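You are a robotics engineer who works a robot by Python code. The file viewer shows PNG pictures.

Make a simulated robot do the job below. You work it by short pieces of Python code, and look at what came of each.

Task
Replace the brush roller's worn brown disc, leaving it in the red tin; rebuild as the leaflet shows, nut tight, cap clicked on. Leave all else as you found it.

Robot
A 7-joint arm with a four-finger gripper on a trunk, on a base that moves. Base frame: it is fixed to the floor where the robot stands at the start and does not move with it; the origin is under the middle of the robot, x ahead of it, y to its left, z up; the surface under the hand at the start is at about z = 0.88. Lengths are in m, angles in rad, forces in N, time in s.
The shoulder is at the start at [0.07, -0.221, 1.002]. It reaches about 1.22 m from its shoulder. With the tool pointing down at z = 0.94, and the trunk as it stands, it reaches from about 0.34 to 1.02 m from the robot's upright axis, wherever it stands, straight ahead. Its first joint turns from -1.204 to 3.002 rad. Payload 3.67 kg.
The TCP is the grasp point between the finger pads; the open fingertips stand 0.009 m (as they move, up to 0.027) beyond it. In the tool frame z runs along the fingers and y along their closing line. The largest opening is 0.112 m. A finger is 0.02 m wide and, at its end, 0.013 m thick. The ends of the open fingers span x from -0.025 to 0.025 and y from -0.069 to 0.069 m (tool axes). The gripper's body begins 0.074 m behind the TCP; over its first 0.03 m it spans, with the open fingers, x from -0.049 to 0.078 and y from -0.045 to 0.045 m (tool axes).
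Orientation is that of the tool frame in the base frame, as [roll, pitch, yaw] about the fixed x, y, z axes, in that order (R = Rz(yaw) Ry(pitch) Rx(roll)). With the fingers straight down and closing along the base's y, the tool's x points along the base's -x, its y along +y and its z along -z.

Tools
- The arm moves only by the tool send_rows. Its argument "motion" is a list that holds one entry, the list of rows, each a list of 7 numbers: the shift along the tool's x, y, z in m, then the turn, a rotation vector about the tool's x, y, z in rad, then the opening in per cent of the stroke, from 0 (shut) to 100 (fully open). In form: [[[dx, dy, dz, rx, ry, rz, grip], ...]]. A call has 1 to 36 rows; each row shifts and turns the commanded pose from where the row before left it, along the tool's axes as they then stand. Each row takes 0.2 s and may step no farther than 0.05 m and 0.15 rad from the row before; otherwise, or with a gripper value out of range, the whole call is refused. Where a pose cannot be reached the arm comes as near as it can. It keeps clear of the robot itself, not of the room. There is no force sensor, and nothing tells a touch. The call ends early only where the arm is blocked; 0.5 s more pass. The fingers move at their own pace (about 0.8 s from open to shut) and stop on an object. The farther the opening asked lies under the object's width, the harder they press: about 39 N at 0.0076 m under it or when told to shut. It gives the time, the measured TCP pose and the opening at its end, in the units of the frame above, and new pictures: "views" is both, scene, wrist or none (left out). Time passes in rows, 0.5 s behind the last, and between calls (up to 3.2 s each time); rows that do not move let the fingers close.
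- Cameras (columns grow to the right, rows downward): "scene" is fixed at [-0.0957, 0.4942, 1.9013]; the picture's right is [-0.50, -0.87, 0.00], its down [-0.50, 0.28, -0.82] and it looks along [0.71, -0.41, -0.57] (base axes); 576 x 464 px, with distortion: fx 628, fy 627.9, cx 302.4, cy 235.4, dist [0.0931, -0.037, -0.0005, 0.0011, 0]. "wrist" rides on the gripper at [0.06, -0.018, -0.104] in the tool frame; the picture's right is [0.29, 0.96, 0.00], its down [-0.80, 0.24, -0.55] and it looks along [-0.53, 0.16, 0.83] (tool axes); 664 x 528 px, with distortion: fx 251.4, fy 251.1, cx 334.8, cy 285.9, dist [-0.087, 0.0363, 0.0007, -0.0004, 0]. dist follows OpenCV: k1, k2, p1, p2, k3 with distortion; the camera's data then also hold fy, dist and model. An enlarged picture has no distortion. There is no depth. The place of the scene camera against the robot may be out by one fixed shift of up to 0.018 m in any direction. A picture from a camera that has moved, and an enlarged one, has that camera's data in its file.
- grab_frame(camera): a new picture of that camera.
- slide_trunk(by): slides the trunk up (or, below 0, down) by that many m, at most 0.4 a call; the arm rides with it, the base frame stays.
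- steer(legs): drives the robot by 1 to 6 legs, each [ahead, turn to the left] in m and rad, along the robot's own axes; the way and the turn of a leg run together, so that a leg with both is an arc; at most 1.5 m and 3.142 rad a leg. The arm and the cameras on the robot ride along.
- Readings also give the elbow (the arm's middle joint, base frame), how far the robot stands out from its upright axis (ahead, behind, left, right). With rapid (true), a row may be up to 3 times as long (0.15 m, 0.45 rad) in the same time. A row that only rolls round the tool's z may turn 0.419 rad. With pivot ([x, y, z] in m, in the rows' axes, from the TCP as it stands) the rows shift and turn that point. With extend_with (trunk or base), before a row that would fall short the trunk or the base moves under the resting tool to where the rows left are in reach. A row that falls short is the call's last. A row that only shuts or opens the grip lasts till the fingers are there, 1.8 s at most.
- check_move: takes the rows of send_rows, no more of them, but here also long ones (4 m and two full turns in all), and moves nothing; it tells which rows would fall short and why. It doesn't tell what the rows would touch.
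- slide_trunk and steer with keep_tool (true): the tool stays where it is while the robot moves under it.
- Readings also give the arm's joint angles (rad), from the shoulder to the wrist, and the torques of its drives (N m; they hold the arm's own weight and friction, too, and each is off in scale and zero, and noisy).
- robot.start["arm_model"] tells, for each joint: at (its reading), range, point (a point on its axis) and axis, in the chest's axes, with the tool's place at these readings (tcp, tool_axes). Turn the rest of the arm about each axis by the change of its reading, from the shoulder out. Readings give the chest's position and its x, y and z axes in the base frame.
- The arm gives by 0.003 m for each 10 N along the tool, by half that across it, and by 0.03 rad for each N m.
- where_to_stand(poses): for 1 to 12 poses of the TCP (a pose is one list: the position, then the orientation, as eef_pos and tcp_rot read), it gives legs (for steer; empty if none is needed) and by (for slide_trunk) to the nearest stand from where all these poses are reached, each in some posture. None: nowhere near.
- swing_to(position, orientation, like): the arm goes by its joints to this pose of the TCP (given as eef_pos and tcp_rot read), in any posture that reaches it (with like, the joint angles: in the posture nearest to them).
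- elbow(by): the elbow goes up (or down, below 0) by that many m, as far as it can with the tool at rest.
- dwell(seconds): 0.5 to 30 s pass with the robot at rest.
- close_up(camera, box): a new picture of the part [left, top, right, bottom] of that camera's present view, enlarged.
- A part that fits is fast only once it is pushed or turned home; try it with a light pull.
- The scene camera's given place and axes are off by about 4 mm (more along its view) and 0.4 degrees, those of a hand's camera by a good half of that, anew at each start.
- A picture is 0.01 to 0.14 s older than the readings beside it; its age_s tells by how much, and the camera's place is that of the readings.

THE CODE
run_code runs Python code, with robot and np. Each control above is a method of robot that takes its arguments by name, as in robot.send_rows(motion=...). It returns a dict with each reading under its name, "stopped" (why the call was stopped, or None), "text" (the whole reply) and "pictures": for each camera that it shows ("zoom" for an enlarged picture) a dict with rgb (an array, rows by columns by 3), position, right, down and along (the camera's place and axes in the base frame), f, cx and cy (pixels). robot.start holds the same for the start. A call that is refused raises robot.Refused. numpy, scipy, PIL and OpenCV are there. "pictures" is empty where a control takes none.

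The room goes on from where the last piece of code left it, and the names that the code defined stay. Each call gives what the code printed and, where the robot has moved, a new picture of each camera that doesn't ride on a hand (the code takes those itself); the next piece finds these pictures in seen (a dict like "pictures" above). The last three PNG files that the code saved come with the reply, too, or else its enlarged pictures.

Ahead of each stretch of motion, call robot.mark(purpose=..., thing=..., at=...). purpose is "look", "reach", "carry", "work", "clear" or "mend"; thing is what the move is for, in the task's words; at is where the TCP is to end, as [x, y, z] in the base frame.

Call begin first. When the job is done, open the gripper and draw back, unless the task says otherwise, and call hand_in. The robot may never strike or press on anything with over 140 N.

Request:
begin()

```text
The code runs in /workdir/runs/start0.
time: 0.0
eef_pos: [0.6969, -0.2326, 1.1407]
tcp_rot: [3.14, -0.001, 3.141]
grip_width: 0.1121
joint angles: [2.892, 0.049, 0.028, 1.679, -0.058, -1.213, 0.037]
joint torques: [31.11, -1.76, -0.77, -16.96, -0.34, -0.26, 0.34]
elbow: [0.2345, -0.2457, 1.4957]
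trunk travel left (down, up): [-0.45, 0.39]
robot x, y, heading: [-0.0021, -0.001, 0.003]
stands out: [0.746, 0.28, 0.3, 0.31]
chest position: [-0.0008, -0.0008, 1.0017]
chest axes: [[1.0, 0.0, -0.0001], [0.0, 1.0, 0.0003], [0.0001, -0.0003, 1.0]]
at 0 s; pictures: scene
```

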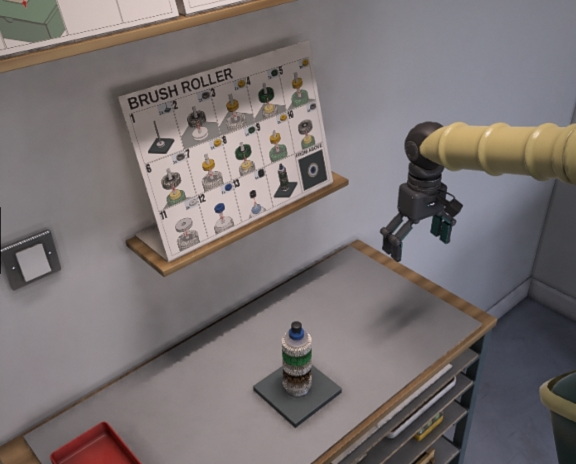

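```python
print(robot.start.keys())
print(robot.start['arm_model'])
p=robot.start['pictures']
for k,v in p.items():
    print(k,{a:b for a,b in v.items() if a!='rgb'})
from PIL import Image
r=robot.close_up(camera='scene',box=[110,35,345,265])
print(r['text'])
Image.fromarray(r['pictures']['zoom']['rgb']).save('a.png')
r=robot.close_up(camera='scene',box=[240,310,355,430])
Image.fromarray(r['pictures']['zoom']['rgb']).save('b.png')
r=robot.grab_frame(camera='wrist')
Image.fromarray(r['pictures']['wrist']['rgb']).save('c.png')
print(r['text'])
```

```text
dict_keys(['stopped', 'text', 'time', 'eef_pos', 'tcp_rot', 'grip_width', 'joint angles', 'joint torques', 'elbow', 'trunk travel left (down, up)', 'robot x, y, heading', 'stands out', 'chest position', 'chest axes', 'pictures', 'arm_model'])
{'at': [2.89114, 0.04887, 0.02862, 1.67936, -0.05812, -1.21353, 0.03595], 'range': [[-1.15192, 2.96706], [-0.40143, 2.56563], [-2.56563, 2.56563], [0.03491, 2.51327], [-2.86234, 2.86234], [-2.00713, 2.00713], [-3.00197, 3.00197]], 'point': [[0.0699, -0.1359, 0.0001], [0.0699, -0.2212, 0.0002], [0.1084, -0.2288, 0.1511], [0.2339, -0.2454, 0.4944], [0.3906, -0.2419, 0.4749], [0.6962, -0.2309, 0.3608], [0.6962, -0.231, 0.3058]], 'axis': [[0.0, -1.0, 0.0003], [0.9688, -0.0001, -0.2477], [0.2474, -0.0485, 0.9677], [-0.0156, 0.9984, 0.0541], [0.9363, 0.0335, -0.3496], [0.0359, -0.9994, 0.0003], [0.0002, -0.0003, -1.0]], 'slides': [False, False, False, False, False, False, False], 'tcp': [0.6962, -0.231, 0.1393], 'tool_axes': [[-1.0, 0.0, -0.0002], [0.0, 1.0, -0.0003], [0.0002, -0.0003, -1.0]]}
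scene {'position': array([-0.0957,  0.4942,  1.9013]), 'right': array([-0.4961, -0.8683,  0.    ]), 'down': array([-0.4981,  0.2846, -0.8191]), 'along': array([ 0.7112, -0.4063, -0.5737]), 'f': 628.0, 'cx': 302.4, 'cy': 235.4, 'fy': 627.9, 'dist': array([ 0.0931, -0.037 , -0.0005,  0.0011,  0.    ]), 'model': 'radial', 'age_s': 0.036}
wrist {'position': array([ 0.6357, -0.25  ,  1.2433]), 'right': array([-0.2874,  0.9578,  0.001 ]), 'down': array([0.7981, 0.2389, 0.5532]), 'along': array([ 0.5296,  0.1597, -0.833 ]), 'f': 251.4, 'cx': 334.8, 'cy': 285.9, 'fy': 251.1, 'dist': array([-0.087 ,  0.0363,  0.0007, -0.0004,  0.    ]), 'model': 'radial', 'age_s': 0.029}
2.02 times; it has an f, cx and cy of its own
taken
at 0 s; pictures: a.png, b.png, c.png
```

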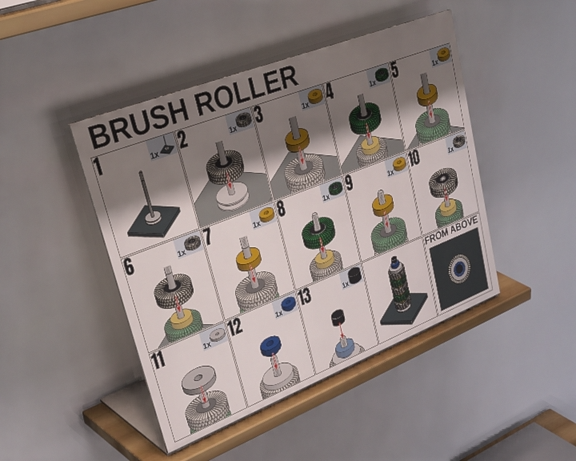

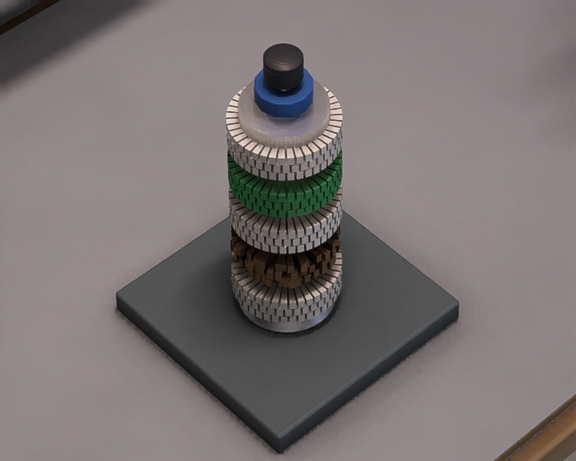

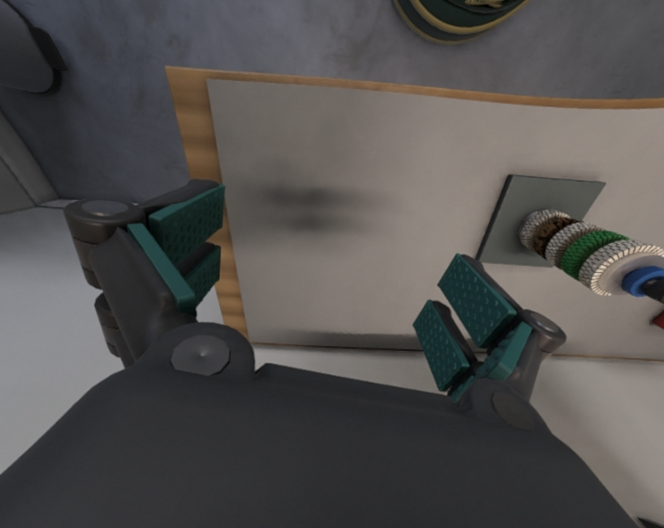

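```python
def zoom(cam,box,name=None):
    r=robot.close_up(camera=cam,box=box)
    z=r['pictures']['zoom']
    if name: Image.fromarray(z['rgb']).save(name)
    return z
z=zoom('scene',[120,75,240,175],'a.png')
z=zoom('scene',[215,50,335,150],'b.png')
z=zoom('scene',[140,145,260,260],'c.png')
```

```text
at 0 s; pictures: a.png, b.png, c.png
```

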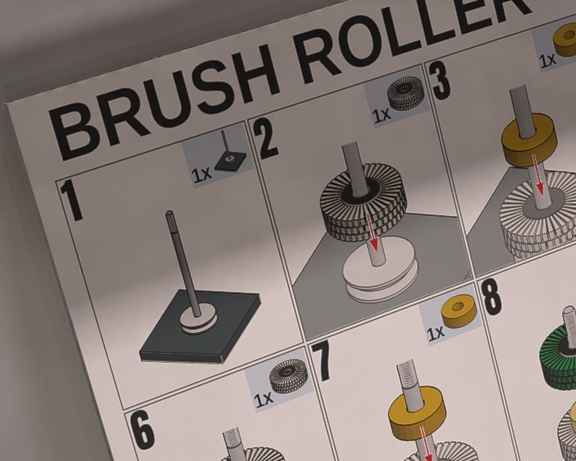

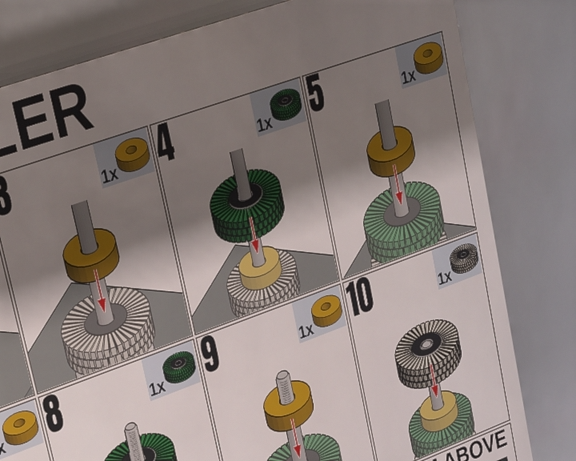

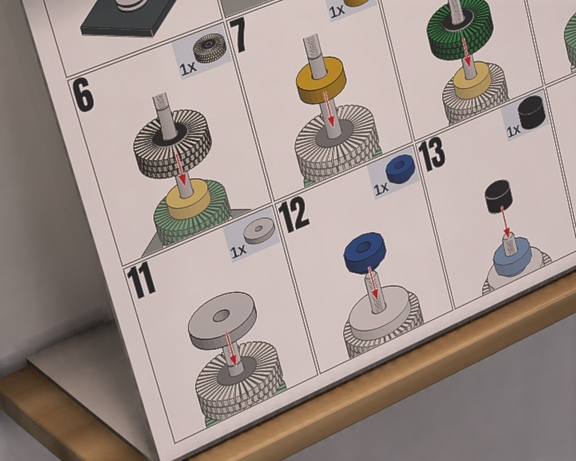

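```python
z=zoom('scene',[225,115,345,230],'a.png')
z=zoom('scene',[330,330,520,464],'b.png')
z=zoom('scene',[0,360,160,464],'c.png')
```

```text
at 0 s; pictures: a.png, b.png, c.png
```

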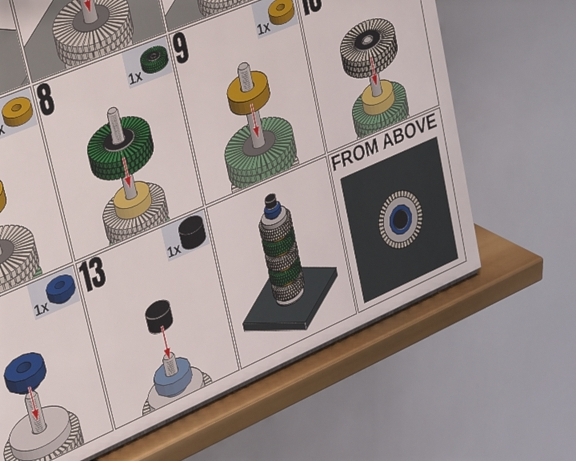

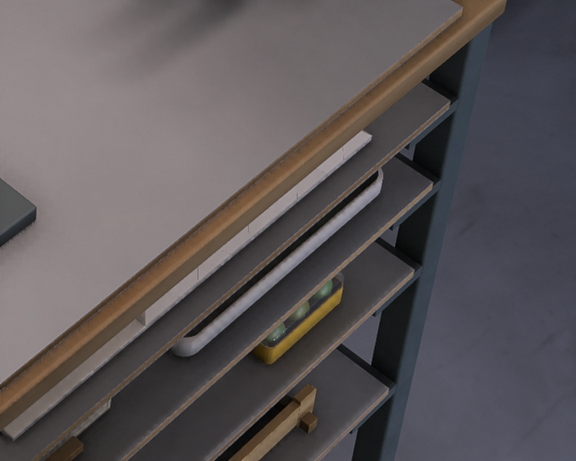

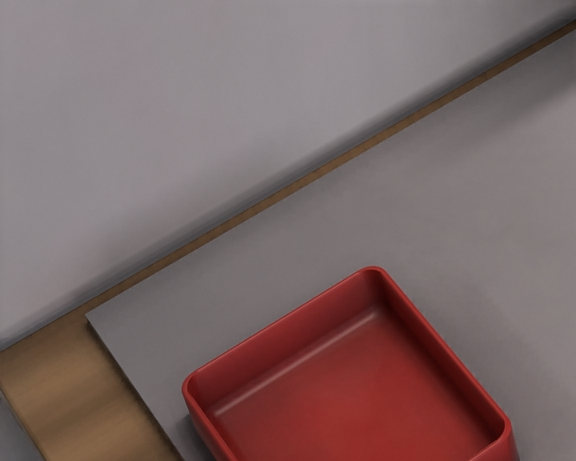

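```python
import cv2
from scipy.spatial.transform import Rotation as Rot
np.set_printoptions(precision=4,suppress=True,linewidth=150)
def Kof(c): return np.array([[c['f'],0,c['cx']],[0,c.get('fy',c['f']),c['cy']],[0,0,1.]])
def Dof(c): return np.array(c['dist'],float) if 'dist' in c and c['dist'] is not None else np.zeros(5)
def Rof(c): return np.array([c['right'],c['down'],c['along']],float)
def ray(c,u,v):
    p=cv2.undistortPointsIter(np.array([[[u,v]]],float),Kof(c),Dof(c),None,None,(3,100,1e-9))[0,0]
    d=Rof(c).T@np.array([p[0],p[1],1.]); return np.array(c['position'],float),d/np.linalg.norm(d)
def onz(c,u,v,z):
    o,d=ray(c,u,v); return o+d*(z-o[2])/d[2]
def proj(c,P):
    P=np.atleast_2d(np.array(P,float)); q=(P-np.array(c['position']))@Rof(c).T
    return cv2.projectPoints(q.reshape(-1,1,3),np.zeros(3),np.zeros(3),Kof(c),Dof(c))[0].reshape(-1,2)
def tri(rays):
    A=np.zeros((3,3));b=np.zeros(3)
    for o,d in rays:
        M=np.eye(3)-np.outer(d,d);A+=M;b+=M@o
    x=np.linalg.solve(A,b)
    return x,[np.linalg.norm(np.cross(x-o,d)) for o,d in rays]
S0=robot.start['pictures']['scene'];W0=robot.start['pictures']['wrist']
for n,(u,v) in dict(bench_far_right=(356,241),bench_near_right=(496,321),bench_farleft=(23,434),front=(315,463),base1=(253.5,388),base2=(296,422),base3=(341,390),tin1=(104,423),tin2=(51,455),tin3=(139,464)).items():
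    print(n,onz(S0,u,v,0.88))
print(tri([ray(S0,496,321),ray(W0,166,67)]))
print(tri([ray(S0,341,390),ray(W0,509,175)]))
print(tri([ray(S0,296,421),ray(W0,605,182)]))
print(tri([ray(S0,296.5,325),ray(W0,663,289)]))
z=zoom('wrist',[470,150,664,330],'a.png')
Image.fromarray(S0['rgb']).resize((1152,928),Image.LANCZOS).save('b.png')
z=zoom('scene',[262,315,332,400],'c.png');print({a:b for a,b in z.items() if a!='rgb'},z['rgb'].shape)
```

```text
bench_far_right [ 1.0723 -0.3457  0.88  ]
bench_near_right [ 0.6396 -0.4501  0.88  ]
bench_farleft [0.8587 0.5682 0.88  ]
front [0.5199 0.1158 0.88  ]
base1 [0.737  0.1366 0.88  ]
base2 [0.6174 0.1015 0.88  ]
base3 [ 0.6416 -0.0197  0.88  ]
tin1 [0.8055 0.429  0.88  ]
tin2 [0.7832 0.5322 0.88  ]
tin3 [0.6812 0.398  0.88  ]
(array([ 0.6355, -0.4458,  0.8856]), [np.float64(0.0007252946758556136), np.float64(0.0007252946758554906)])
(array([ 0.6235, -0.0115,  0.8992]), [np.float64(0.0041559377518622645), np.float64(0.0041559377518624605)])
(array([0.5942, 0.1098, 0.9086]), [np.float64(0.004933214997973327), np.float64(0.004933214997973636)])
(array([0.6722, 0.0642, 1.0706]), [np.float64(0.00617014980118677), np.float64(0.006170149801186825)])
{'position': array([-0.0957,  0.4942,  1.9013]), 'right': array([-0.4961, -0.8683,  0.    ]), 'down': array([-0.4981,  0.2846, -0.8191]), 'along': array([ 0.7112, -0.4063, -0.5737]), 'f': 3437.2, 'cx': 317.5, 'cy': -435.1, 'age_s': 0.036} (461, 576, 3)
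at 0 s; pictures: a.png, b.png, c.png
```

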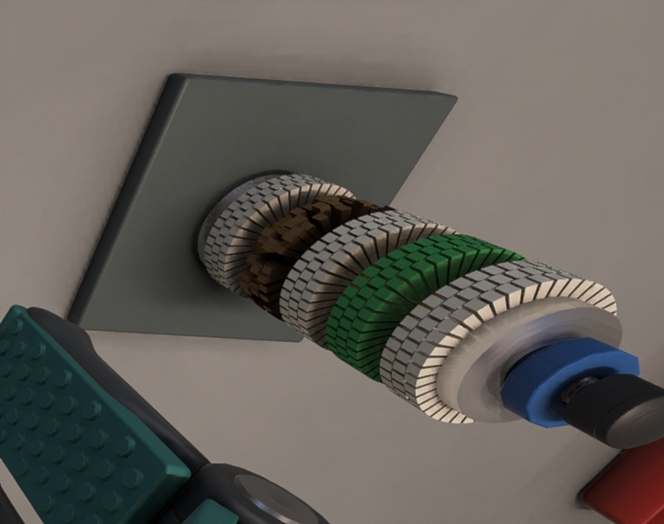

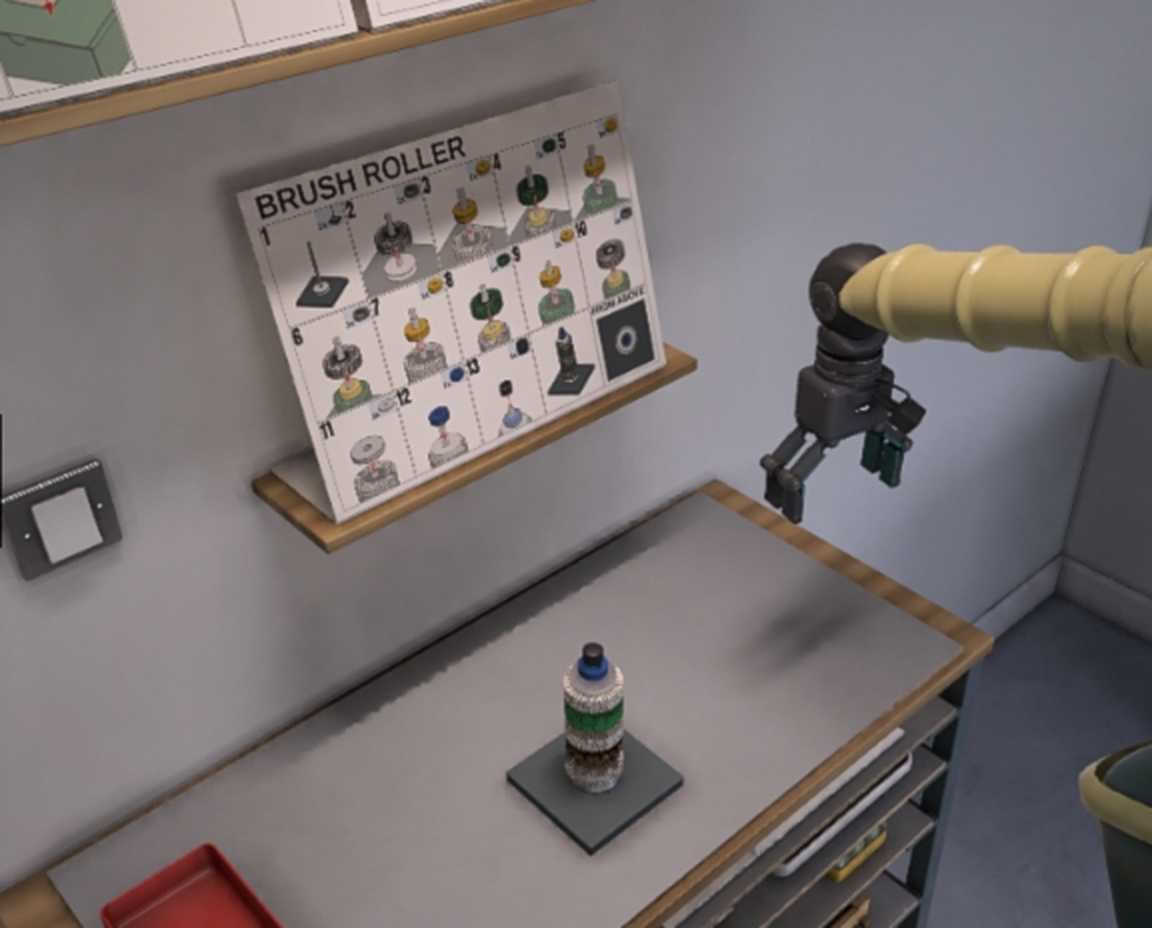

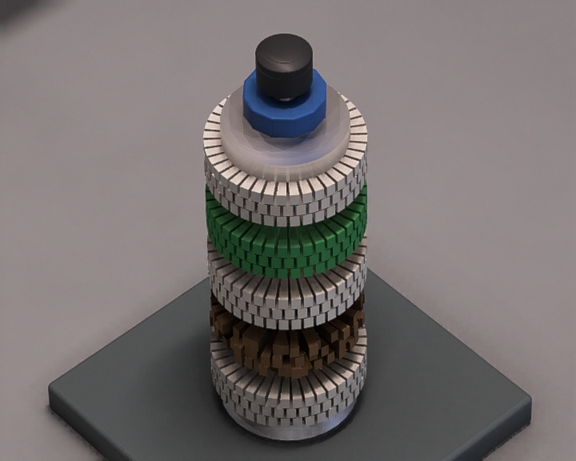

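```python
zg=zoom('scene',[370,170,480,265],'a.png')
zt=zoom('scene',[272,316,322,356],'b.png')
zw=zoom('wrist',[574,225,664,315],'c.png')
for z in (zg,zt,zw): print({a:b for a,b in z.items() if a!='rgb'},z['rgb'].shape)
print(proj(zg,[robot.start['eef_pos']]))
print(robot.start['eef_pos'],robot.start['tcp_rot'])
# shelf guess: wall plane through bench back edge
A=onz(S0,356,241,0.88);B=onz(S0,23,434,0.88);print(A,B)
t=(B-A)/np.linalg.norm(B-A);n=np.array([t[1],-t[0],0]);print(t,n,np.degrees(np.arctan2(n[1],n[0])))
def onplane(c,u,v,P,n):
    o,d=ray(c,u,v);return o+d*((P-o)@n)/(d@n)
s=onplane(S0,126,241,A+0.02*n,n);print('shelf back-left',s)
for uv in [(165,272),(348,181)]:
    q=onz(S0,*uv,s[2]);print(q,(q-A)@n)
print('roller dist from back edge',(np.array([.67,.06,.88])-A)@n)
```

```text
{'position': array([-0.0957,  0.4942,  1.9013]), 'right': array([-0.4961, -0.8683,  0.    ]), 'down': array([-0.4981,  0.2846, -0.8191]), 'along': array([ 0.7112, -0.4063, -0.5737]), 'f': 3054.0, 'cx': -304.3, 'cy': 317.0, 'age_s': 0.036} (461, 576, 3)
{'position': array([-0.0957,  0.4942,  1.9013]), 'right': array([-0.4961, -0.8683,  0.    ]), 'down': array([-0.4981,  0.2846, -0.8191]), 'along': array([ 0.7112, -0.4063, -0.5737]), 'f': 7243.7, 'cx': 350.3, 'cy': -927.4, 'age_s': 0.036} (461, 576, 3)
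{'position': array([ 0.6357, -0.25  ,  1.2433]), 'right': array([-0.2874,  0.9578,  0.001 ]), 'down': array([0.7981, 0.2389, 0.5532]), 'along': array([ 0.5296,  0.1597, -0.833 ]), 'f': 1383.9, 'cx': -1304.3, 'cy': 355.4, 'age_s': 0.029} (524, 664, 3)
[[256.5203 367.374 ]]
[0.6969, -0.2326, 1.1407] [3.14, -0.001, 3.141]
[ 1.0723 -0.3457  0.88  ] [0.8587 0.5682 0.88  ]
[-0.2276  0.9738  0.    ] [0.9738 0.2276 0.    ] 13.153375161852509
shelf back-left [0.9429 0.2959 1.1874]
[0.8125 0.2638 1.1874] -0.11428696572202188
[ 0.9241 -0.2069  1.1874] -0.1127480649848153
roller dist from back edge -0.29942741861956795
at 0 s; pictures: a.png, b.png, c.png
```

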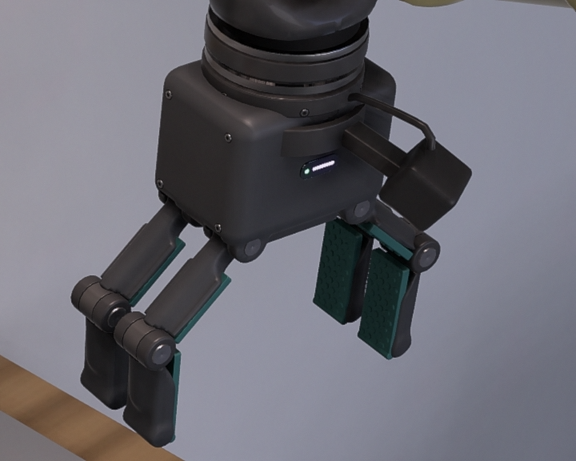

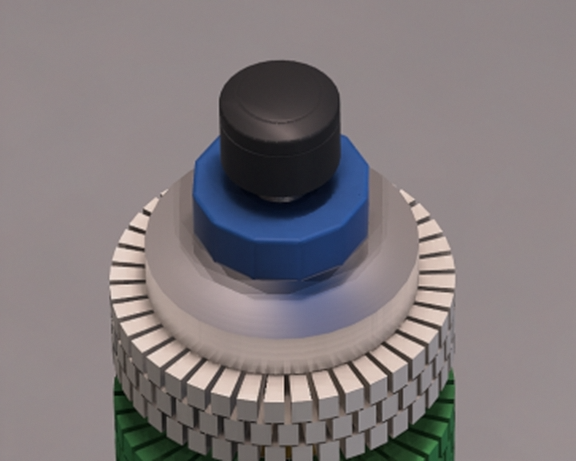

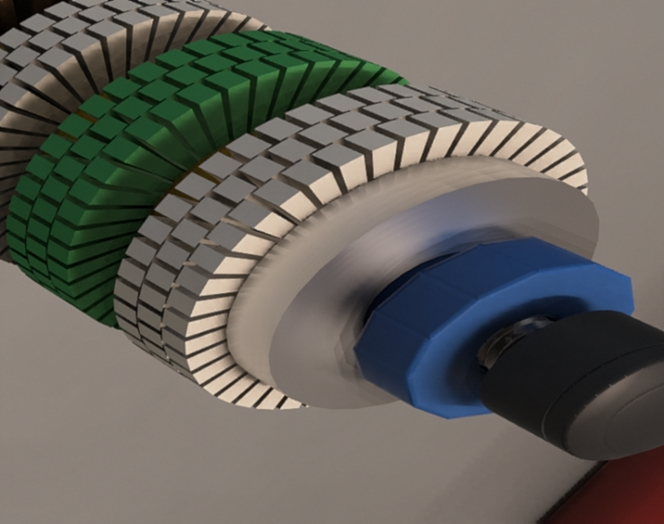

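```python
from scipy.spatial.transform import Slerp
RD=Rot.from_matrix(np.diag([-1.,1,-1]))
def ori(yaw=0,tilt=0):
    # yaw about base z; tilt>0 points the fingers ahead (deg)
    return Rot.from_euler('z',yaw,degrees=True)*Rot.from_euler('y',-tilt,degrees=True)*RD
class St: pass
st=St(); st.p=np.array(robot.start['eef_pos'],float); st.R=Rot.from_euler('xyz',robot.start['tcp_rot']); st.g=100.; st.last=robot.start
LOG=[]
def G(w): return float(np.clip(w/0.112*100,0,100))
def plan(wps,acc=0.45,wmax=0.68):
    """wps: dicts p,R,v (speed of the leg),r (corner radius),g (grip from the leg's start), gat (share of leg)"""
    P=[st.p.copy()];Rs=[st.R]
    for w in wps:
        P.append(np.array(w.get('p',P[-1]),float));Rs.append(w.get('R',Rs[-1]))
    n=len(wps);L=[]
    for i in range(n):
        L.append(max(np.linalg.norm(P[i+1]-P[i]),(Rs[i].inv()*Rs[i+1]).magnitude()*0.1,1e-6))
    S=np.r_[0,np.cumsum(L)]
    s=np.linspace(0,S[-1],max(200,int(S[-1]/0.0004)))
    def lin(x):
        x=np.clip(x,0,S[-1]);return np.stack([np.interp(x,S,[p[k] for p in P]) for k in range(3)],-1)
    pos=lin(s)
    for i in range(1,n):
        r=min(wps[i-1].get('r',0),L[i-1]*0.95 if i==1 else L[i-1]*0.5+max(0,L[i-1]*0.5-wps[i-2].get('r',0)),L[i]*0.95 if i==n-1 else L[i]*0.5+max(0,L[i]*0.5-wps[i].get('r',0)))
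        if r>0:
            m=(s>S[i]-r)&(s<S[i]+r);u=((s[m]-S[i]+r)/(2*r))[:,None]
            pos[m]=(1-u)**2*lin(S[i]-r)+2*u*(1-u)*P[i]+u**2*lin(S[i]+r)
    sl=Slerp(S,Rot.concatenate(Rs));leg=np.clip(np.searchsorted(S,s,side='right')-1,0,n-1)
    v=np.array([min(wps[i].get('v',0.22),wmax*L[i]/max((Rs[i].inv()*Rs[i+1]).magnitude(),1e-9)) for i in range(n)])[leg]
    ds=s[1]-s[0];v[0]=v[-1]=0.012
    for i in range(1,len(s)): v[i]=min(v[i],np.sqrt(v[i-1]**2+2*acc*ds))
    for i in range(len(s)-2,-1,-1): v[i]=min(v[i],np.sqrt(v[i+1]**2+2*acc*ds))
    T=np.r_[0,np.cumsum(ds/(0.5*(v[1:]+v[:-1])))]
    N=max(1,int(np.ceil(T[-1]/0.2)));out=[]
    for k in range(1,N+1):
        x=min(np.interp(T[-1]*k/N,T,s),S[-1]);g=st.g
        for i,w in enumerate(wps):
            if 'g' in w and x>=S[i]+w.get('gat',0)*L[i]-1e-9: g=w['g']
        out.append((np.array([np.interp(x,s,pos[:,j]) for j in range(3)]),sl(x),g))
    return out
def torows(poses):
    p,R=st.p,st.R;rows=[]
    for q,Q,g in poses:
        rows.append([float(a) for a in (*R.inv().apply(q-p),*(R.inv()*Q).as_rotvec(),g)]);p,R=q,Q
    return rows
def mpose(r=None):
    r=r or st.last;return np.array(r['eef_pos'],float),Rot.from_euler('xyz',r['tcp_rot'])
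def report(r):
    p,R=mpose(r)
    print('t',r['time'],'pos',p,'err mm',np.round((p-st.p)*1e3,1),'roterr',np.round((R*st.R.inv()).as_rotvec(),4),'w',r['grip_width'],'stop',r['stopped'])
    print('   q',np.array(r['joint angles']),'tau',np.array(r['joint torques']))
def send(poses,views='none',quiet=False,**kw):
    r=None
    for i in range(0,len(poses),36):
        ch=poses[i:i+36]
        r=robot.send_rows(motion=[torows(ch)],views=views if i+36>=len(poses) else 'none',**kw)
        st.p,st.R,st.g=ch[-1][0].copy(),ch[-1][1],ch[-1][2];st.last=r;LOG.append((st.p.copy(),st.R,r))
        if r['stopped']:
            print('STOPPED',r['text']);report(r);raise RuntimeError('stopped')
    if not quiet: report(r)
    return r
def go(wps,views='none',then=None,**kw):
    ps=plan(wps)
    if then is not None: ps=ps+[(ps[-1][0],ps[-1][1],then)]
    return send(ps,views,**kw)
def grip(g,views='none'): return send([(st.p.copy(),st.R,g)],views)
def save(a,name): Image.fromarray(a['rgb'] if isinstance(a,dict) else a).save(name)
V={'0':dict(pic=W0,pose=mpose(robot.start))}
robot.mark(purpose='reach',thing='cap',at=[0.672,0.064,1.082])
r=go([dict(p=[0.682,-0.05,1.14],R=ori(0),g=G(0.05))],views='both')
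print(r['text'])
V['1']=dict(pic=r['pictures']['wrist'],pose=mpose(r))
save(r['pictures']['wrist'],'a.png')
```

```text
t 1.9 pos [ 0.6825 -0.0508  1.1412] err mm [ 0.5 -0.8  1.2] roterr [ 0.0016  0.001  -0.0006] w 0.0506 stop None
   q [ 2.899 -0.131  0.204  1.658  0.08  -1.22   0.204] tau [ 29.18   9.34  -4.24 -16.58  -0.17  -0.24   0.43]
time: 1.9
eef_pos: [0.6825, -0.0508, 1.1412]
tcp_rot: [3.14, -0.001, 3.141]
grip_width: 0.0506
joint angles: [2.899, -0.131, 0.204, 1.658, 0.08, -1.22, 0.204]
joint torques: [29.18, 9.34, -4.24, -16.58, -0.17, -0.24, 0.43]
elbow: [0.2288, -0.1489, 1.4922]
joints allow a turn about the tool's z of: [0.349, -4.014]
trunk travel left (down, up): [-0.45, 0.39]
robot x, y, heading: [-0.0021, -0.001, 0.003]
stands out: [0.736, 0.28, 0.3, 0.3]
chest position: [-0.0008, -0.0008, 1.0017]
chest axes: [[1.0, 0.0, -0.0001], [0.0, 1.0, 0.0003], [0.0001, -0.0003, 1.0]]
at 2 s; pictures: scene, a.png
```

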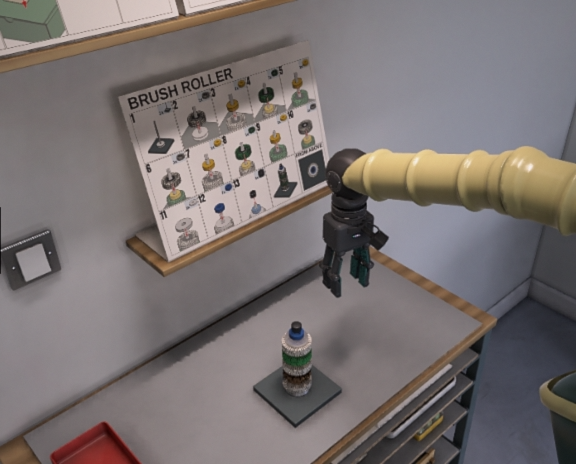

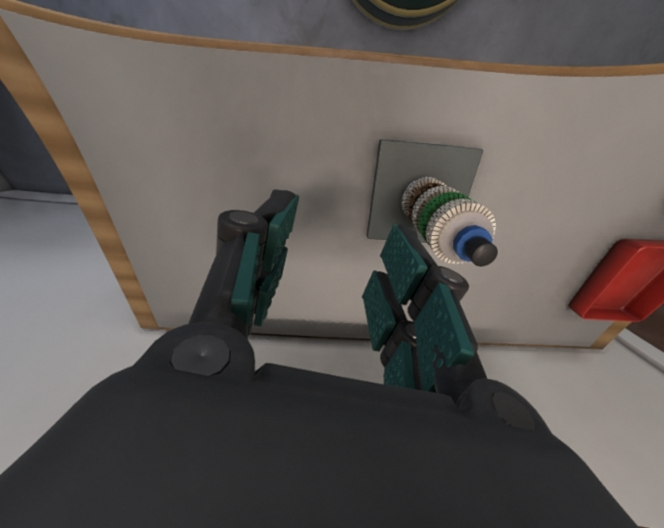

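```python
V['0']['z']=zw
V['1']['z']=zoom('wrist',[390,165,510,275],'a.png')
V['1']['zb']=zoom('wrist',[355,125,500,255],'b.png')
V['1']['zs']=zoom('scene',[300,215,400,305],'c.png')
for a in (2.6,1.0,-3.0,-4.0):
    print(a,robot.check_move(motion=[[[0,0,0,0,0,a,40]]])['text'])
for k in ('z','zb','zs'): print({a:b for a,b in V['1'][k].items() if a!='rgb'},V['1'][k]['rgb'].shape)
```

```text
2.6 every row is in reach
1.0 every row is in reach
-3.0 every row is in reach
-4.0 every row is in reach
{'position': array([ 0.6202, -0.0694,  1.2436]), 'right': array([-0.2879,  0.9577, -0.0008]), 'down': array([0.7972, 0.2401, 0.5539]), 'along': array([ 0.5306,  0.1588, -0.8327]), 'f': 1132.1, 'cx': -207.3, 'cy': 572.8, 'age_s': 0.025} (524, 664, 3)
{'position': array([ 0.6202, -0.0694,  1.2436]), 'right': array([-0.2879,  0.9577, -0.0008]), 'down': array([0.7972, 0.2401, 0.5539]), 'along': array([ 0.5306,  0.1588, -0.8327]), 'f': 947.6, 'cx': -34.4, 'cy': 640.3, 'age_s': 0.025} (524, 664, 3)
{'position': array([-0.0957,  0.4942,  1.9013]), 'right': array([-0.4961, -0.8683,  0.    ]), 'down': array([-0.4981,  0.2846, -0.8191]), 'along': array([ 0.7112, -0.4063, -0.5737]), 'f': 3216.5, 'cx': 44.8, 'cy': 104.3, 'age_s': 0.032} (461, 576, 3)
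at 2 s; pictures: scene, a.png, b.png, c.png
```

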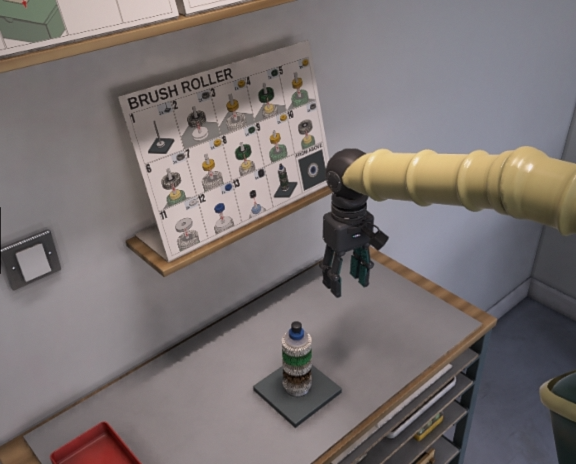

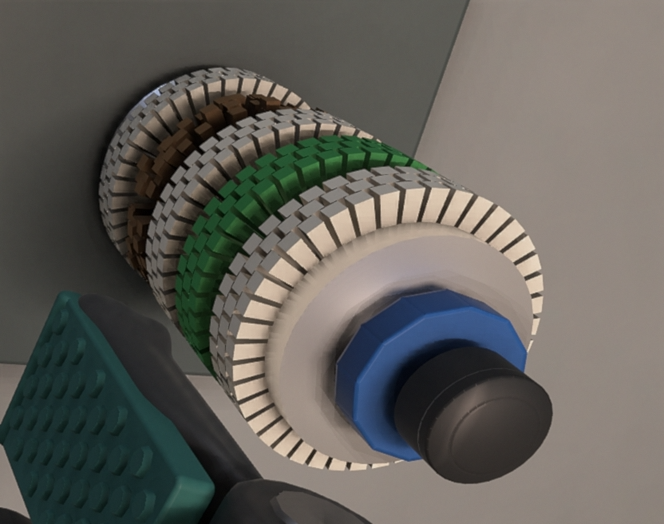

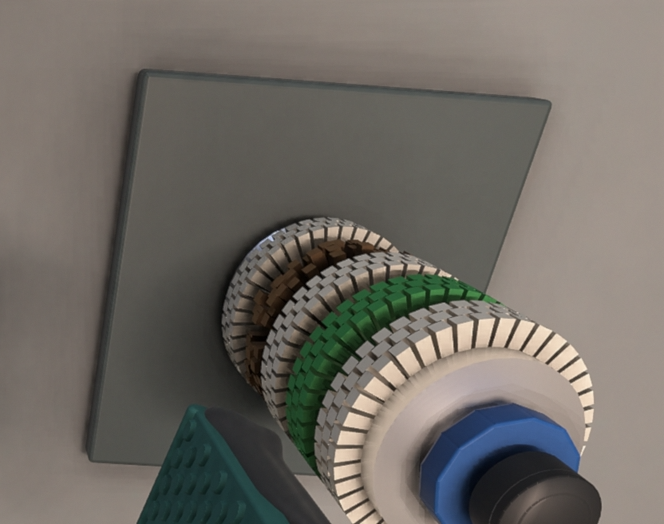

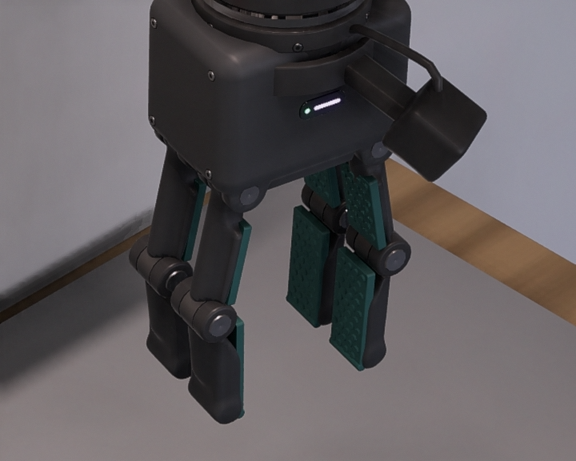

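```python
from scipy.optimize import least_squares
from scipy import ndimage as ndi
def circ(x,y,z,r,n=120,a0=0,a1=360):
    a=np.radians(np.linspace(a0,a1,n));return np.c_[x+r*np.cos(a),y+r*np.sin(a),np.full(n,z)]
def overlay(c,curves,name=None,pts=None,k=1):
    im=np.ascontiguousarray(c['rgb']).copy()
    if k!=1: im=cv2.resize(im,None,fx=k,fy=k,interpolation=cv2.INTER_CUBIC)
    cols=[(255,0,0),(0,255,0),(0,255,255),(255,255,0),(255,0,255),(255,128,0)]
    for i,C in enumerate(curves):
        q=(proj(c,C)+0.5)*k-0.5
        for a in q:
            if np.all(np.abs(a)<5000): cv2.circle(im,(int(round(a[0])),int(round(a[1]))),1 if len(q)<10 else 0,cols[i%6],-1)
    if name: save(im,name)
    return im
x,e=tri([ray(zw,640,412),ray(V['1']['z'],497,425)]);print('cap top',x,e)
print('with scene',tri([ray(zw,640,412),ray(V['1']['z'],497,425),ray(zt,280,100)]))
print('plate corner a',tri([ray(W0,509.5,175),ray(V['1']['zb'],143,70)]))
print('plate corner b',tri([ray(W0,605,182),ray(V['1']['zb'],550,101)]))
print('plate corner c',tri([ray(W0,478,261),ray(V['1']['zb'],90,461)]))
def cres(c,uv,x,y,z,r):
    return [np.hypot(*(onz(c,u,v,z)[:2]-[x,y]))-r for u,v in uv]
wa0=[(268,362),(285,310),(350,243),(420,203),(510,177),(580,190),(598,220),(300,405)]
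wa1=[(282,380),(310,300),(400,248),(480,245),(533,310),(300,432)]
f=least_squares(lambda p:np.r_[cres(zw,wa0,*p),cres(V['1']['z'],wa1,*p)]*1e3,[.67,.06,1.04,.023]);print(f.x,f.fun)
X,Y,Zw,rw=f.x
cur=[circ(X,Y,Zw,rw),circ(X,Y,Zw-.007,.029),circ(X,Y,Zw-.022,.029),circ(X,Y,x[2],.010),circ(X,Y,Zw+.011,.0148)]
overlay(zw,cur,'a.png');overlay(V['1']['z'],cur,'b.png');overlay(zt,cur,'c.png');
```

```text
cap top [0.6677 0.0665 1.0739] [np.float64(0.0011346132977241151), np.float64(0.0011346132977242604)]
with scene (array([0.6696, 0.0665, 1.076 ]), [np.float64(0.0017528043597786465), np.float64(0.003625838058455311), np.float64(0.0051910795791624146)])
plate corner a (array([ 0.6196, -0.0117,  0.8959]), [np.float64(0.00027799706643725196), np.float64(0.0002779970664370151)])
plate corner b (array([0.5899, 0.1131, 0.9015]), [np.float64(0.00031337958946513265), np.float64(0.0003133795894653814)])
plate corner c (array([0.744 , 0.0176, 0.9019]), [np.float64(0.0007875710520157025), np.float64(0.0007875710520157896)])
[0.6678 0.0651 1.0436 0.0228] [ 0.0026 -0.014   0.1225 -0.0062  0.1602  0.1813  0.232   0.4038 -0.2434  0.8372 -0.7194 -0.2898 -0.089  -0.5778]
at 2 s; pictures: a.png, b.png, c.png
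```

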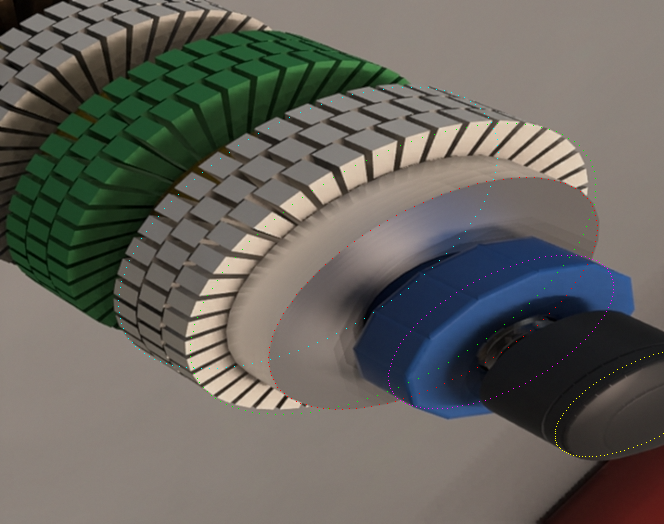

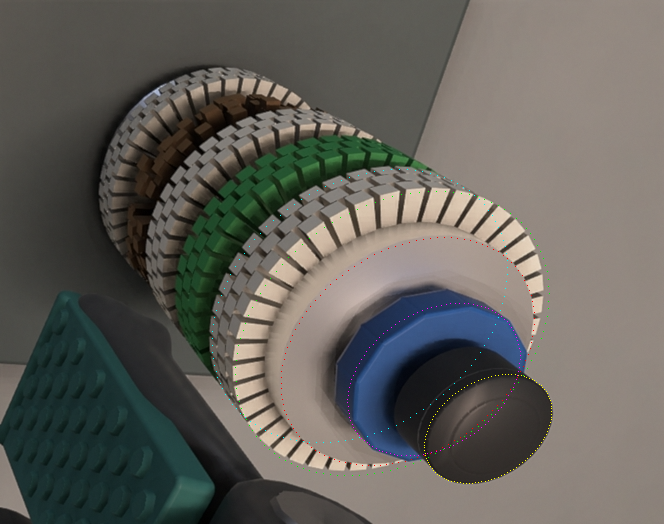

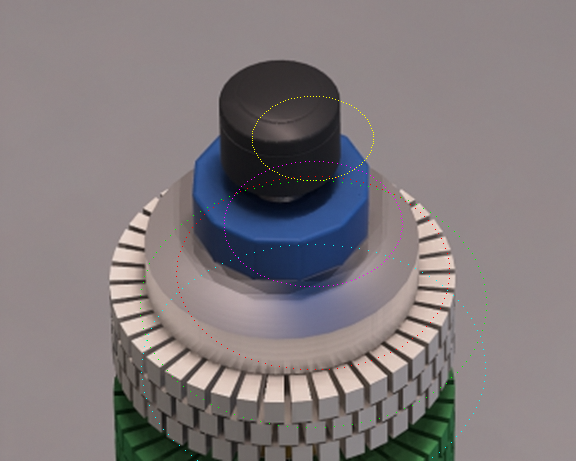

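```python
r=go([dict(p=[0.668,0.065,1.135],r=0.02),dict(p=[0.668,0.065,1.112],v=0.1)],views='both')
V['2']=dict(pic=r['pictures']['wrist'],pose=mpose(r))
save(r['pictures']['wrist'],'a.png')
V['2']['z']=zoom('wrist',[250,150,430,300],'b.png')
V['2']['zs']=zoom('scene',[252,270,342,360],'c.png')
```

```text
t 3.8 pos [0.6674 0.066  1.1108] err mm [-0.6  1.  -1.2] roterr [ 0.0036  0.001  -0.0006] w 0.0506 stop None
   q [ 2.836 -0.134  0.435  1.628 -0.01  -1.18   0.459] tau [ 31.55  12.36  -2.22 -16.46  -0.14  -0.15   0.44]
at 4 s; pictures: scene, a.png, b.png, c.png
```

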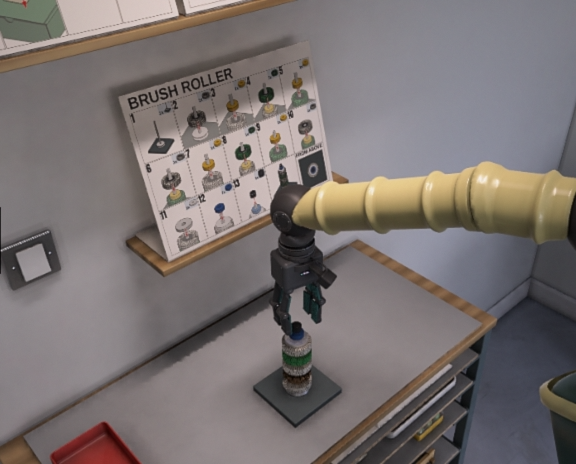

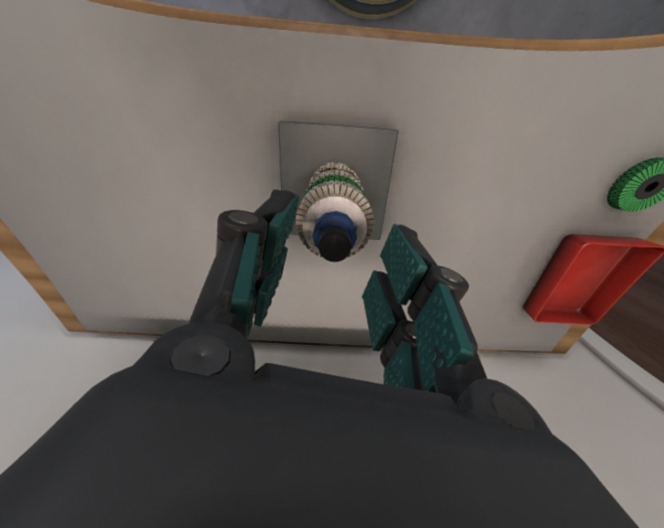

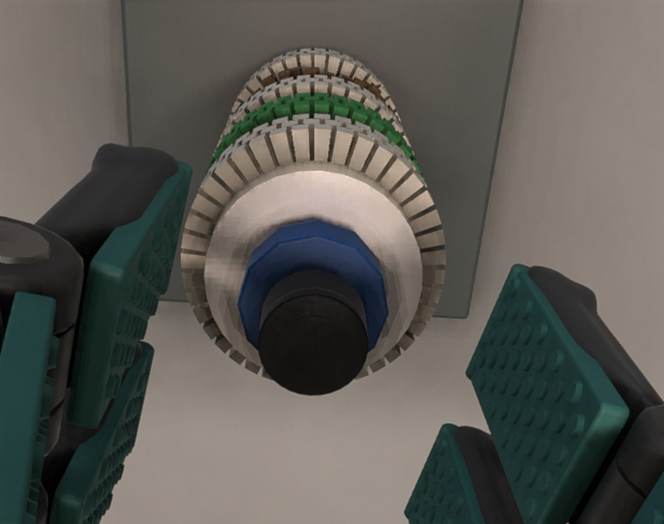

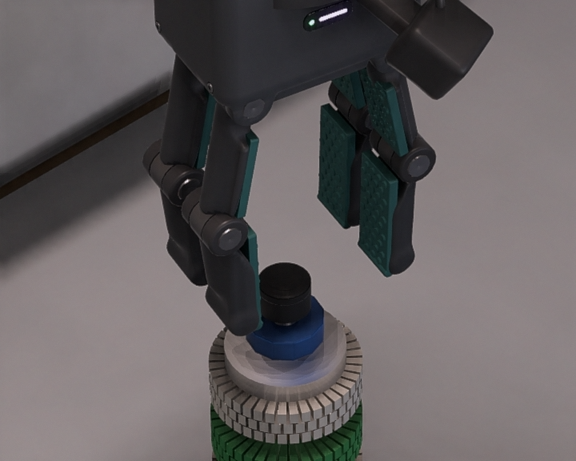

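```python
for k in V:
    c=V[k]['pic'];p,R=V[k]['pose']
    print(k,c['position'],R.inv().apply(c['position']-p),Rof(c)@R.as_matrix().round(5)[:,:]if 0 else '',c['age_s'])
    print(R.inv().apply(Rof(c)).ravel())
for i in range(2):
    r=robot.grab_frame(camera='wrist');c=r['pictures']['wrist'];print(c['position'],Rof(c).ravel(),r.keys())
print(V['2']['z']['position'])
c=V['2']['pic']
print('spare',onz(c,647,187,0.9),'tin',[onz(c,*uv,0.915) for uv in [(568,236),(524,312),(590,324),(660,244)]])
V['2']['zl']=zoom('wrist',[235,175,325,335],'a.png')
V['2']['zr']=zoom('wrist',[345,215,445,355],'b.png')
V['2']['zsp']=zoom('wrist',[584,140,664,230],'c.png')
```

```text
0 [ 0.6357 -0.25    1.2433] [ 0.0613 -0.0173 -0.1026]  0.029
[ 0.288   0.9576  0.0008 -0.7974  0.2403 -0.5536 -0.5303  0.1587  0.8327]
1 [ 0.6202 -0.0694  1.2436] [ 0.0624 -0.0185 -0.1024]  0.025
[ 0.2885  0.9575  0.0026 -0.7965  0.2415 -0.5543 -0.5313  0.1578  0.8324]
2 [0.6064 0.0465 1.2142] [ 0.0611 -0.0192 -0.1034]  0.038
[ 0.2894  0.9572  0.0025 -0.7957  0.2421 -0.5551 -0.532   0.1586  0.8316]
[0.6064 0.0465 1.2142] [-0.2888  0.9574  0.0012  0.7964  0.2396  0.5552  0.5313  0.1613 -0.8316] dict_keys(['stopped', 'text', 'taken', 'pictures'])
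[0.6064 0.0465 1.2142] [-0.2888  0.9574  0.0012  0.7964  0.2396  0.5552  0.5313  0.1613 -0.8316] dict_keys(['stopped', 'text', 'taken', 'pictures'])
[0.6064 0.0465 1.2142]
spare [0.5561 0.4326 0.9   ] tin [array([0.632 , 0.3775, 0.915 ]), array([0.758 , 0.4108, 0.915 ]), array([0.747 , 0.5409, 0.915 ]), array([0.6075, 0.5009, 0.915 ])]
at 4 s; pictures: a.png, b.png, c.png
```

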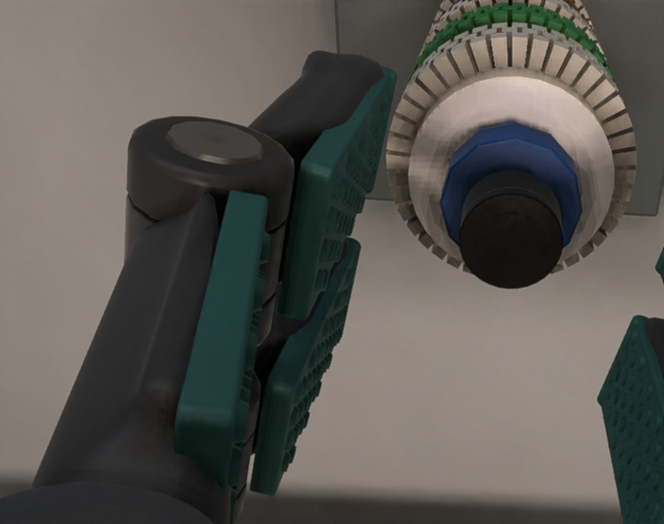

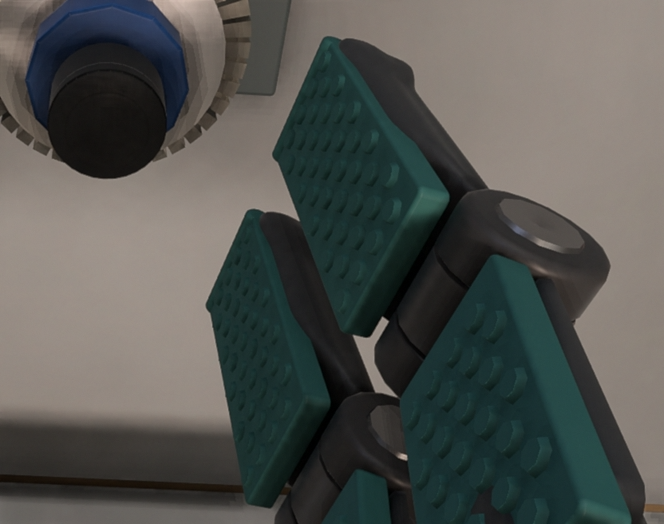

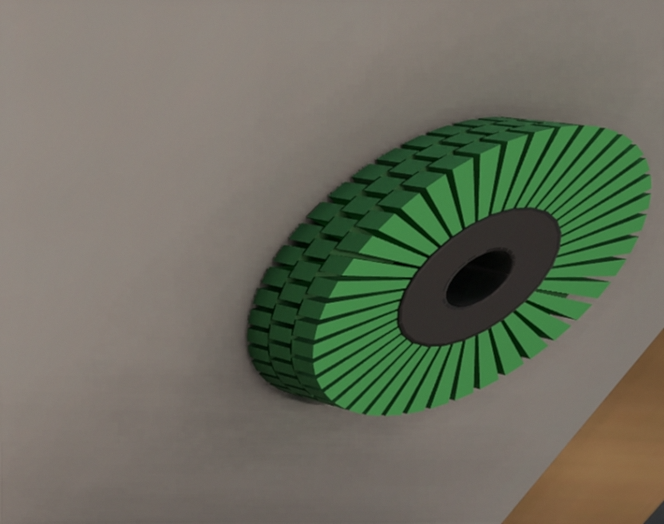

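```python
def xform(c,dp,dr):
    d=dict(c);R=Rot.from_rotvec(dr).as_matrix()@Rof(c)   # rotation in camera axes
    d['right'],d['down'],d['along']=R;d['position']=np.array(c['position'])+Rof(c).T@dp;return d
# nominal camera in tool frame (mean of readings)
Rct=Rot.concatenate([Rot.from_matrix(V[k]['pose'][1].inv().apply(Rof(V[k]['pic']))) for k in V]).mean().as_matrix()
pct=np.array([0.0616,-0.0183,-0.1028])
def intool(c):
    d=dict(c);d['position']=pct;d['right'],d['down'],d['along']=Rct;return d
zl,zr=intool(V['2']['zl']),intool(V['2']['zr'])
xs=[0.025,0.005,-0.005,-0.025]
obsR_t=[(327,37),(272,156),(248,209),(205,308)];obsR_b=[(418,188),(341,334),(305,398),(247,506)]
obsL_t=[(398,71),(373,190),(361,242),(346,338)];obsL_b=[(330,170),(303,321),(290,385),(275,494)]
def res(p):
    dp,dr=p[:3],p[3:6];zt_,zb_,h,e=p[6:10];out=[]
    for c,s,ot,ob in ((zr,1,obsR_t,obsR_b),(zl,-1,obsL_t,obsL_b)):
        cc=xform(c,dp,dr);xx=np.array(xs)+e*np.array([-1,1,-1,1])
        out.append((proj(cc,[[x,s*h,zt_] for x in xx])-ot).ravel()/1.5);out.append((proj(cc,[[x,s*h,zb_] for x in xx])-ob).ravel()/2.5)
    return np.r_[np.concatenate(out),dp/0.002,dr/0.004,(h-0.026)/0.001,(zt_-0.024)/0.002]
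f=least_squares(res,[0,0,0,0,0,0,.024,-.012,.026,0],x_scale=1e-3);print(f.x*1e3,np.round(f.fun,1))
print('cam shift in tool',Rct.T@f.x[:3]*1e3, 'sd',np.sqrt(np.diag(np.linalg.inv(f.jac.T@f.jac)))*1e3)
DPW,DRW=f.x[:3],f.x[3:6]
def snap(c,C,ctr,w=6,sign=0,minq=4):
    """edge points near projected curve C"""
    q=proj(c,C);t=np.gradient(q,axis=0);n=np.c_[t[:,1],-t[:,0]];n/=np.linalg.norm(n,axis=1)[:,None]
    o=proj(c,ctr)[0];n*=np.sign(((q-o)*n).sum(1))[:,None]
    im=ndi.gaussian_filter(c['rgb'].astype(float),(1,1,0));s=np.arange(-w,w+.01,.25);out=[]
    for a,b in zip(q,n):
        P=a+s[:,None]*b
        if P.min()<2 or P[:,0].max()>im.shape[1]-3 or P[:,1].max()>im.shape[0]-3: continue
        val=np.stack([ndi.map_coordinates(im[...,k],[P[:,1],P[:,0]],order=1) for k in range(3)],-1)
        g=ndi.gaussian_filter1d(val,2,axis=0,order=1,mode='nearest')*4
        m=np.linalg.norm(g,axis=1) if sign==0 else sign*g.sum(1)/1.73
        i=m.argmax()
        if 1<i<len(s)-2 and m[i]>minq: out.append(P[i])
    return np.array(out).reshape(-1,2)
def onzs(c,uv,z):
    p=cv2.undistortPointsIter(np.array(uv,float).reshape(-1,1,2),Kof(c),Dof(c),None,None,(3,100,1e-9))[:,0]
    d=np.c_[p,np.ones(len(p))]@Rof(c);o=np.array(c['position']);return o+d*((z-o[2])/d[:,2])[:,None]
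def Wc(c): return xform(c,DPW,DRW)
cams=[Wc(zw),Wc(V['1']['z']),Wc(V['2']['z'])]
wa2=[(205,275),(232,205),(312,168),(390,200),(422,270),(225,335),(400,335)]
ca1=[(552,412),(530,460),(470,484),(427,445),(450,395),(515,375)];ca2=[(258,345),(312,395),(368,345),(312,293),(275,380),(350,380)];ca0=[(600,460),(567,435),(600,375),(650,450)]
def rr(c,uv,x,y,z,r): return np.hypot(*(onzs(c,uv,z)[:,:2]-[x,y]).T)-r
f=least_squares(lambda p:np.r_[rr(cams[0],wa0,*p),rr(cams[1],wa1,*p),rr(cams[2],wa2,*p)]*1e3,[.67,.06,1.04,.023],loss='soft_l1',f_scale=.3);print('washer',f.x,f.fun.round(1));wsh=f.x
f=least_squares(lambda p:np.r_[rr(cams[0],ca0,*p),rr(cams[1],ca1,*p),rr(cams[2],ca2,*p)]*1e3,[.67,.06,1.07,.01],loss='soft_l1',f_scale=.3);print('cap',f.x,f.fun.round(1));cp=f.x
def tcp_from(c):
    R=Rof(c).T@Rct;return np.array(c['position'])-R@pct,Rot.from_matrix(R)
for k in V: 
    p,R=tcp_from(V[k]['pic']);print(k,p,(R*RD.inv()).as_rotvec())
for c,n in zip(cams,'abc'): overlay(c,[circ(*wsh),circ(*cp),circ(*wsh[:2],wsh[2]-.008,.029)],n+'.png')
```

```text
[  1.2328   3.7233   0.484  -14.3201   6.8285   0.0263  25.6587 -20.3864  26.1808   0.0023] [ 0.4 -0.1  2.1  0.2  2.5  0.5  2.9 -1.3 -1.4 -0.8 -2.8  0.3 -2.2  0.2 -3.   1.4 -2.2 -0.1 -2.  -1.2 -1.3 -1.  -4.5 -2.6  3.8  0.3  3.1  1.3  3.5
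  1.7  1.1  2.9  0.6  1.9  0.2 -3.6  1.7  0.   0.2  0.8]
cam shift in tool [-2.8672  2.1553 -1.6587] sd [0.33   0.8651 1.2509 3.0844 2.4709 1.8486 1.4673 1.4315 0.148  0.0898]
washer [0.6697 0.0659 1.0418 0.023 ] [ 0.1  0.1  0.1 -0.   0.2  0.2  0.  -0.  -0.8  0.5 -0.6  0.2  0.5 -1.2  0.1 -0.3 -0.3 -0.5 -0.1  0.5 -0. ]
cap [0.6698 0.0661 1.0731 0.0103] [-0.4 -0.6  2.4  0.   0.   0.2 -0.5 -0.9  0.3  0.1 -0.   1.2 -0.3 -1.5  0.8  0.4]
0 [ 0.6971 -0.2315  1.1404] [ 0.0024  0.0022 -0.0013]
1 [ 0.6817 -0.051   1.1408] [ 0.001   0.0009 -0.0007]
2 [0.668  0.0652 1.1115] [ 0.0034 -0.0001  0.0002]
at 4 s; pictures: a.png, b.png, c.png
```

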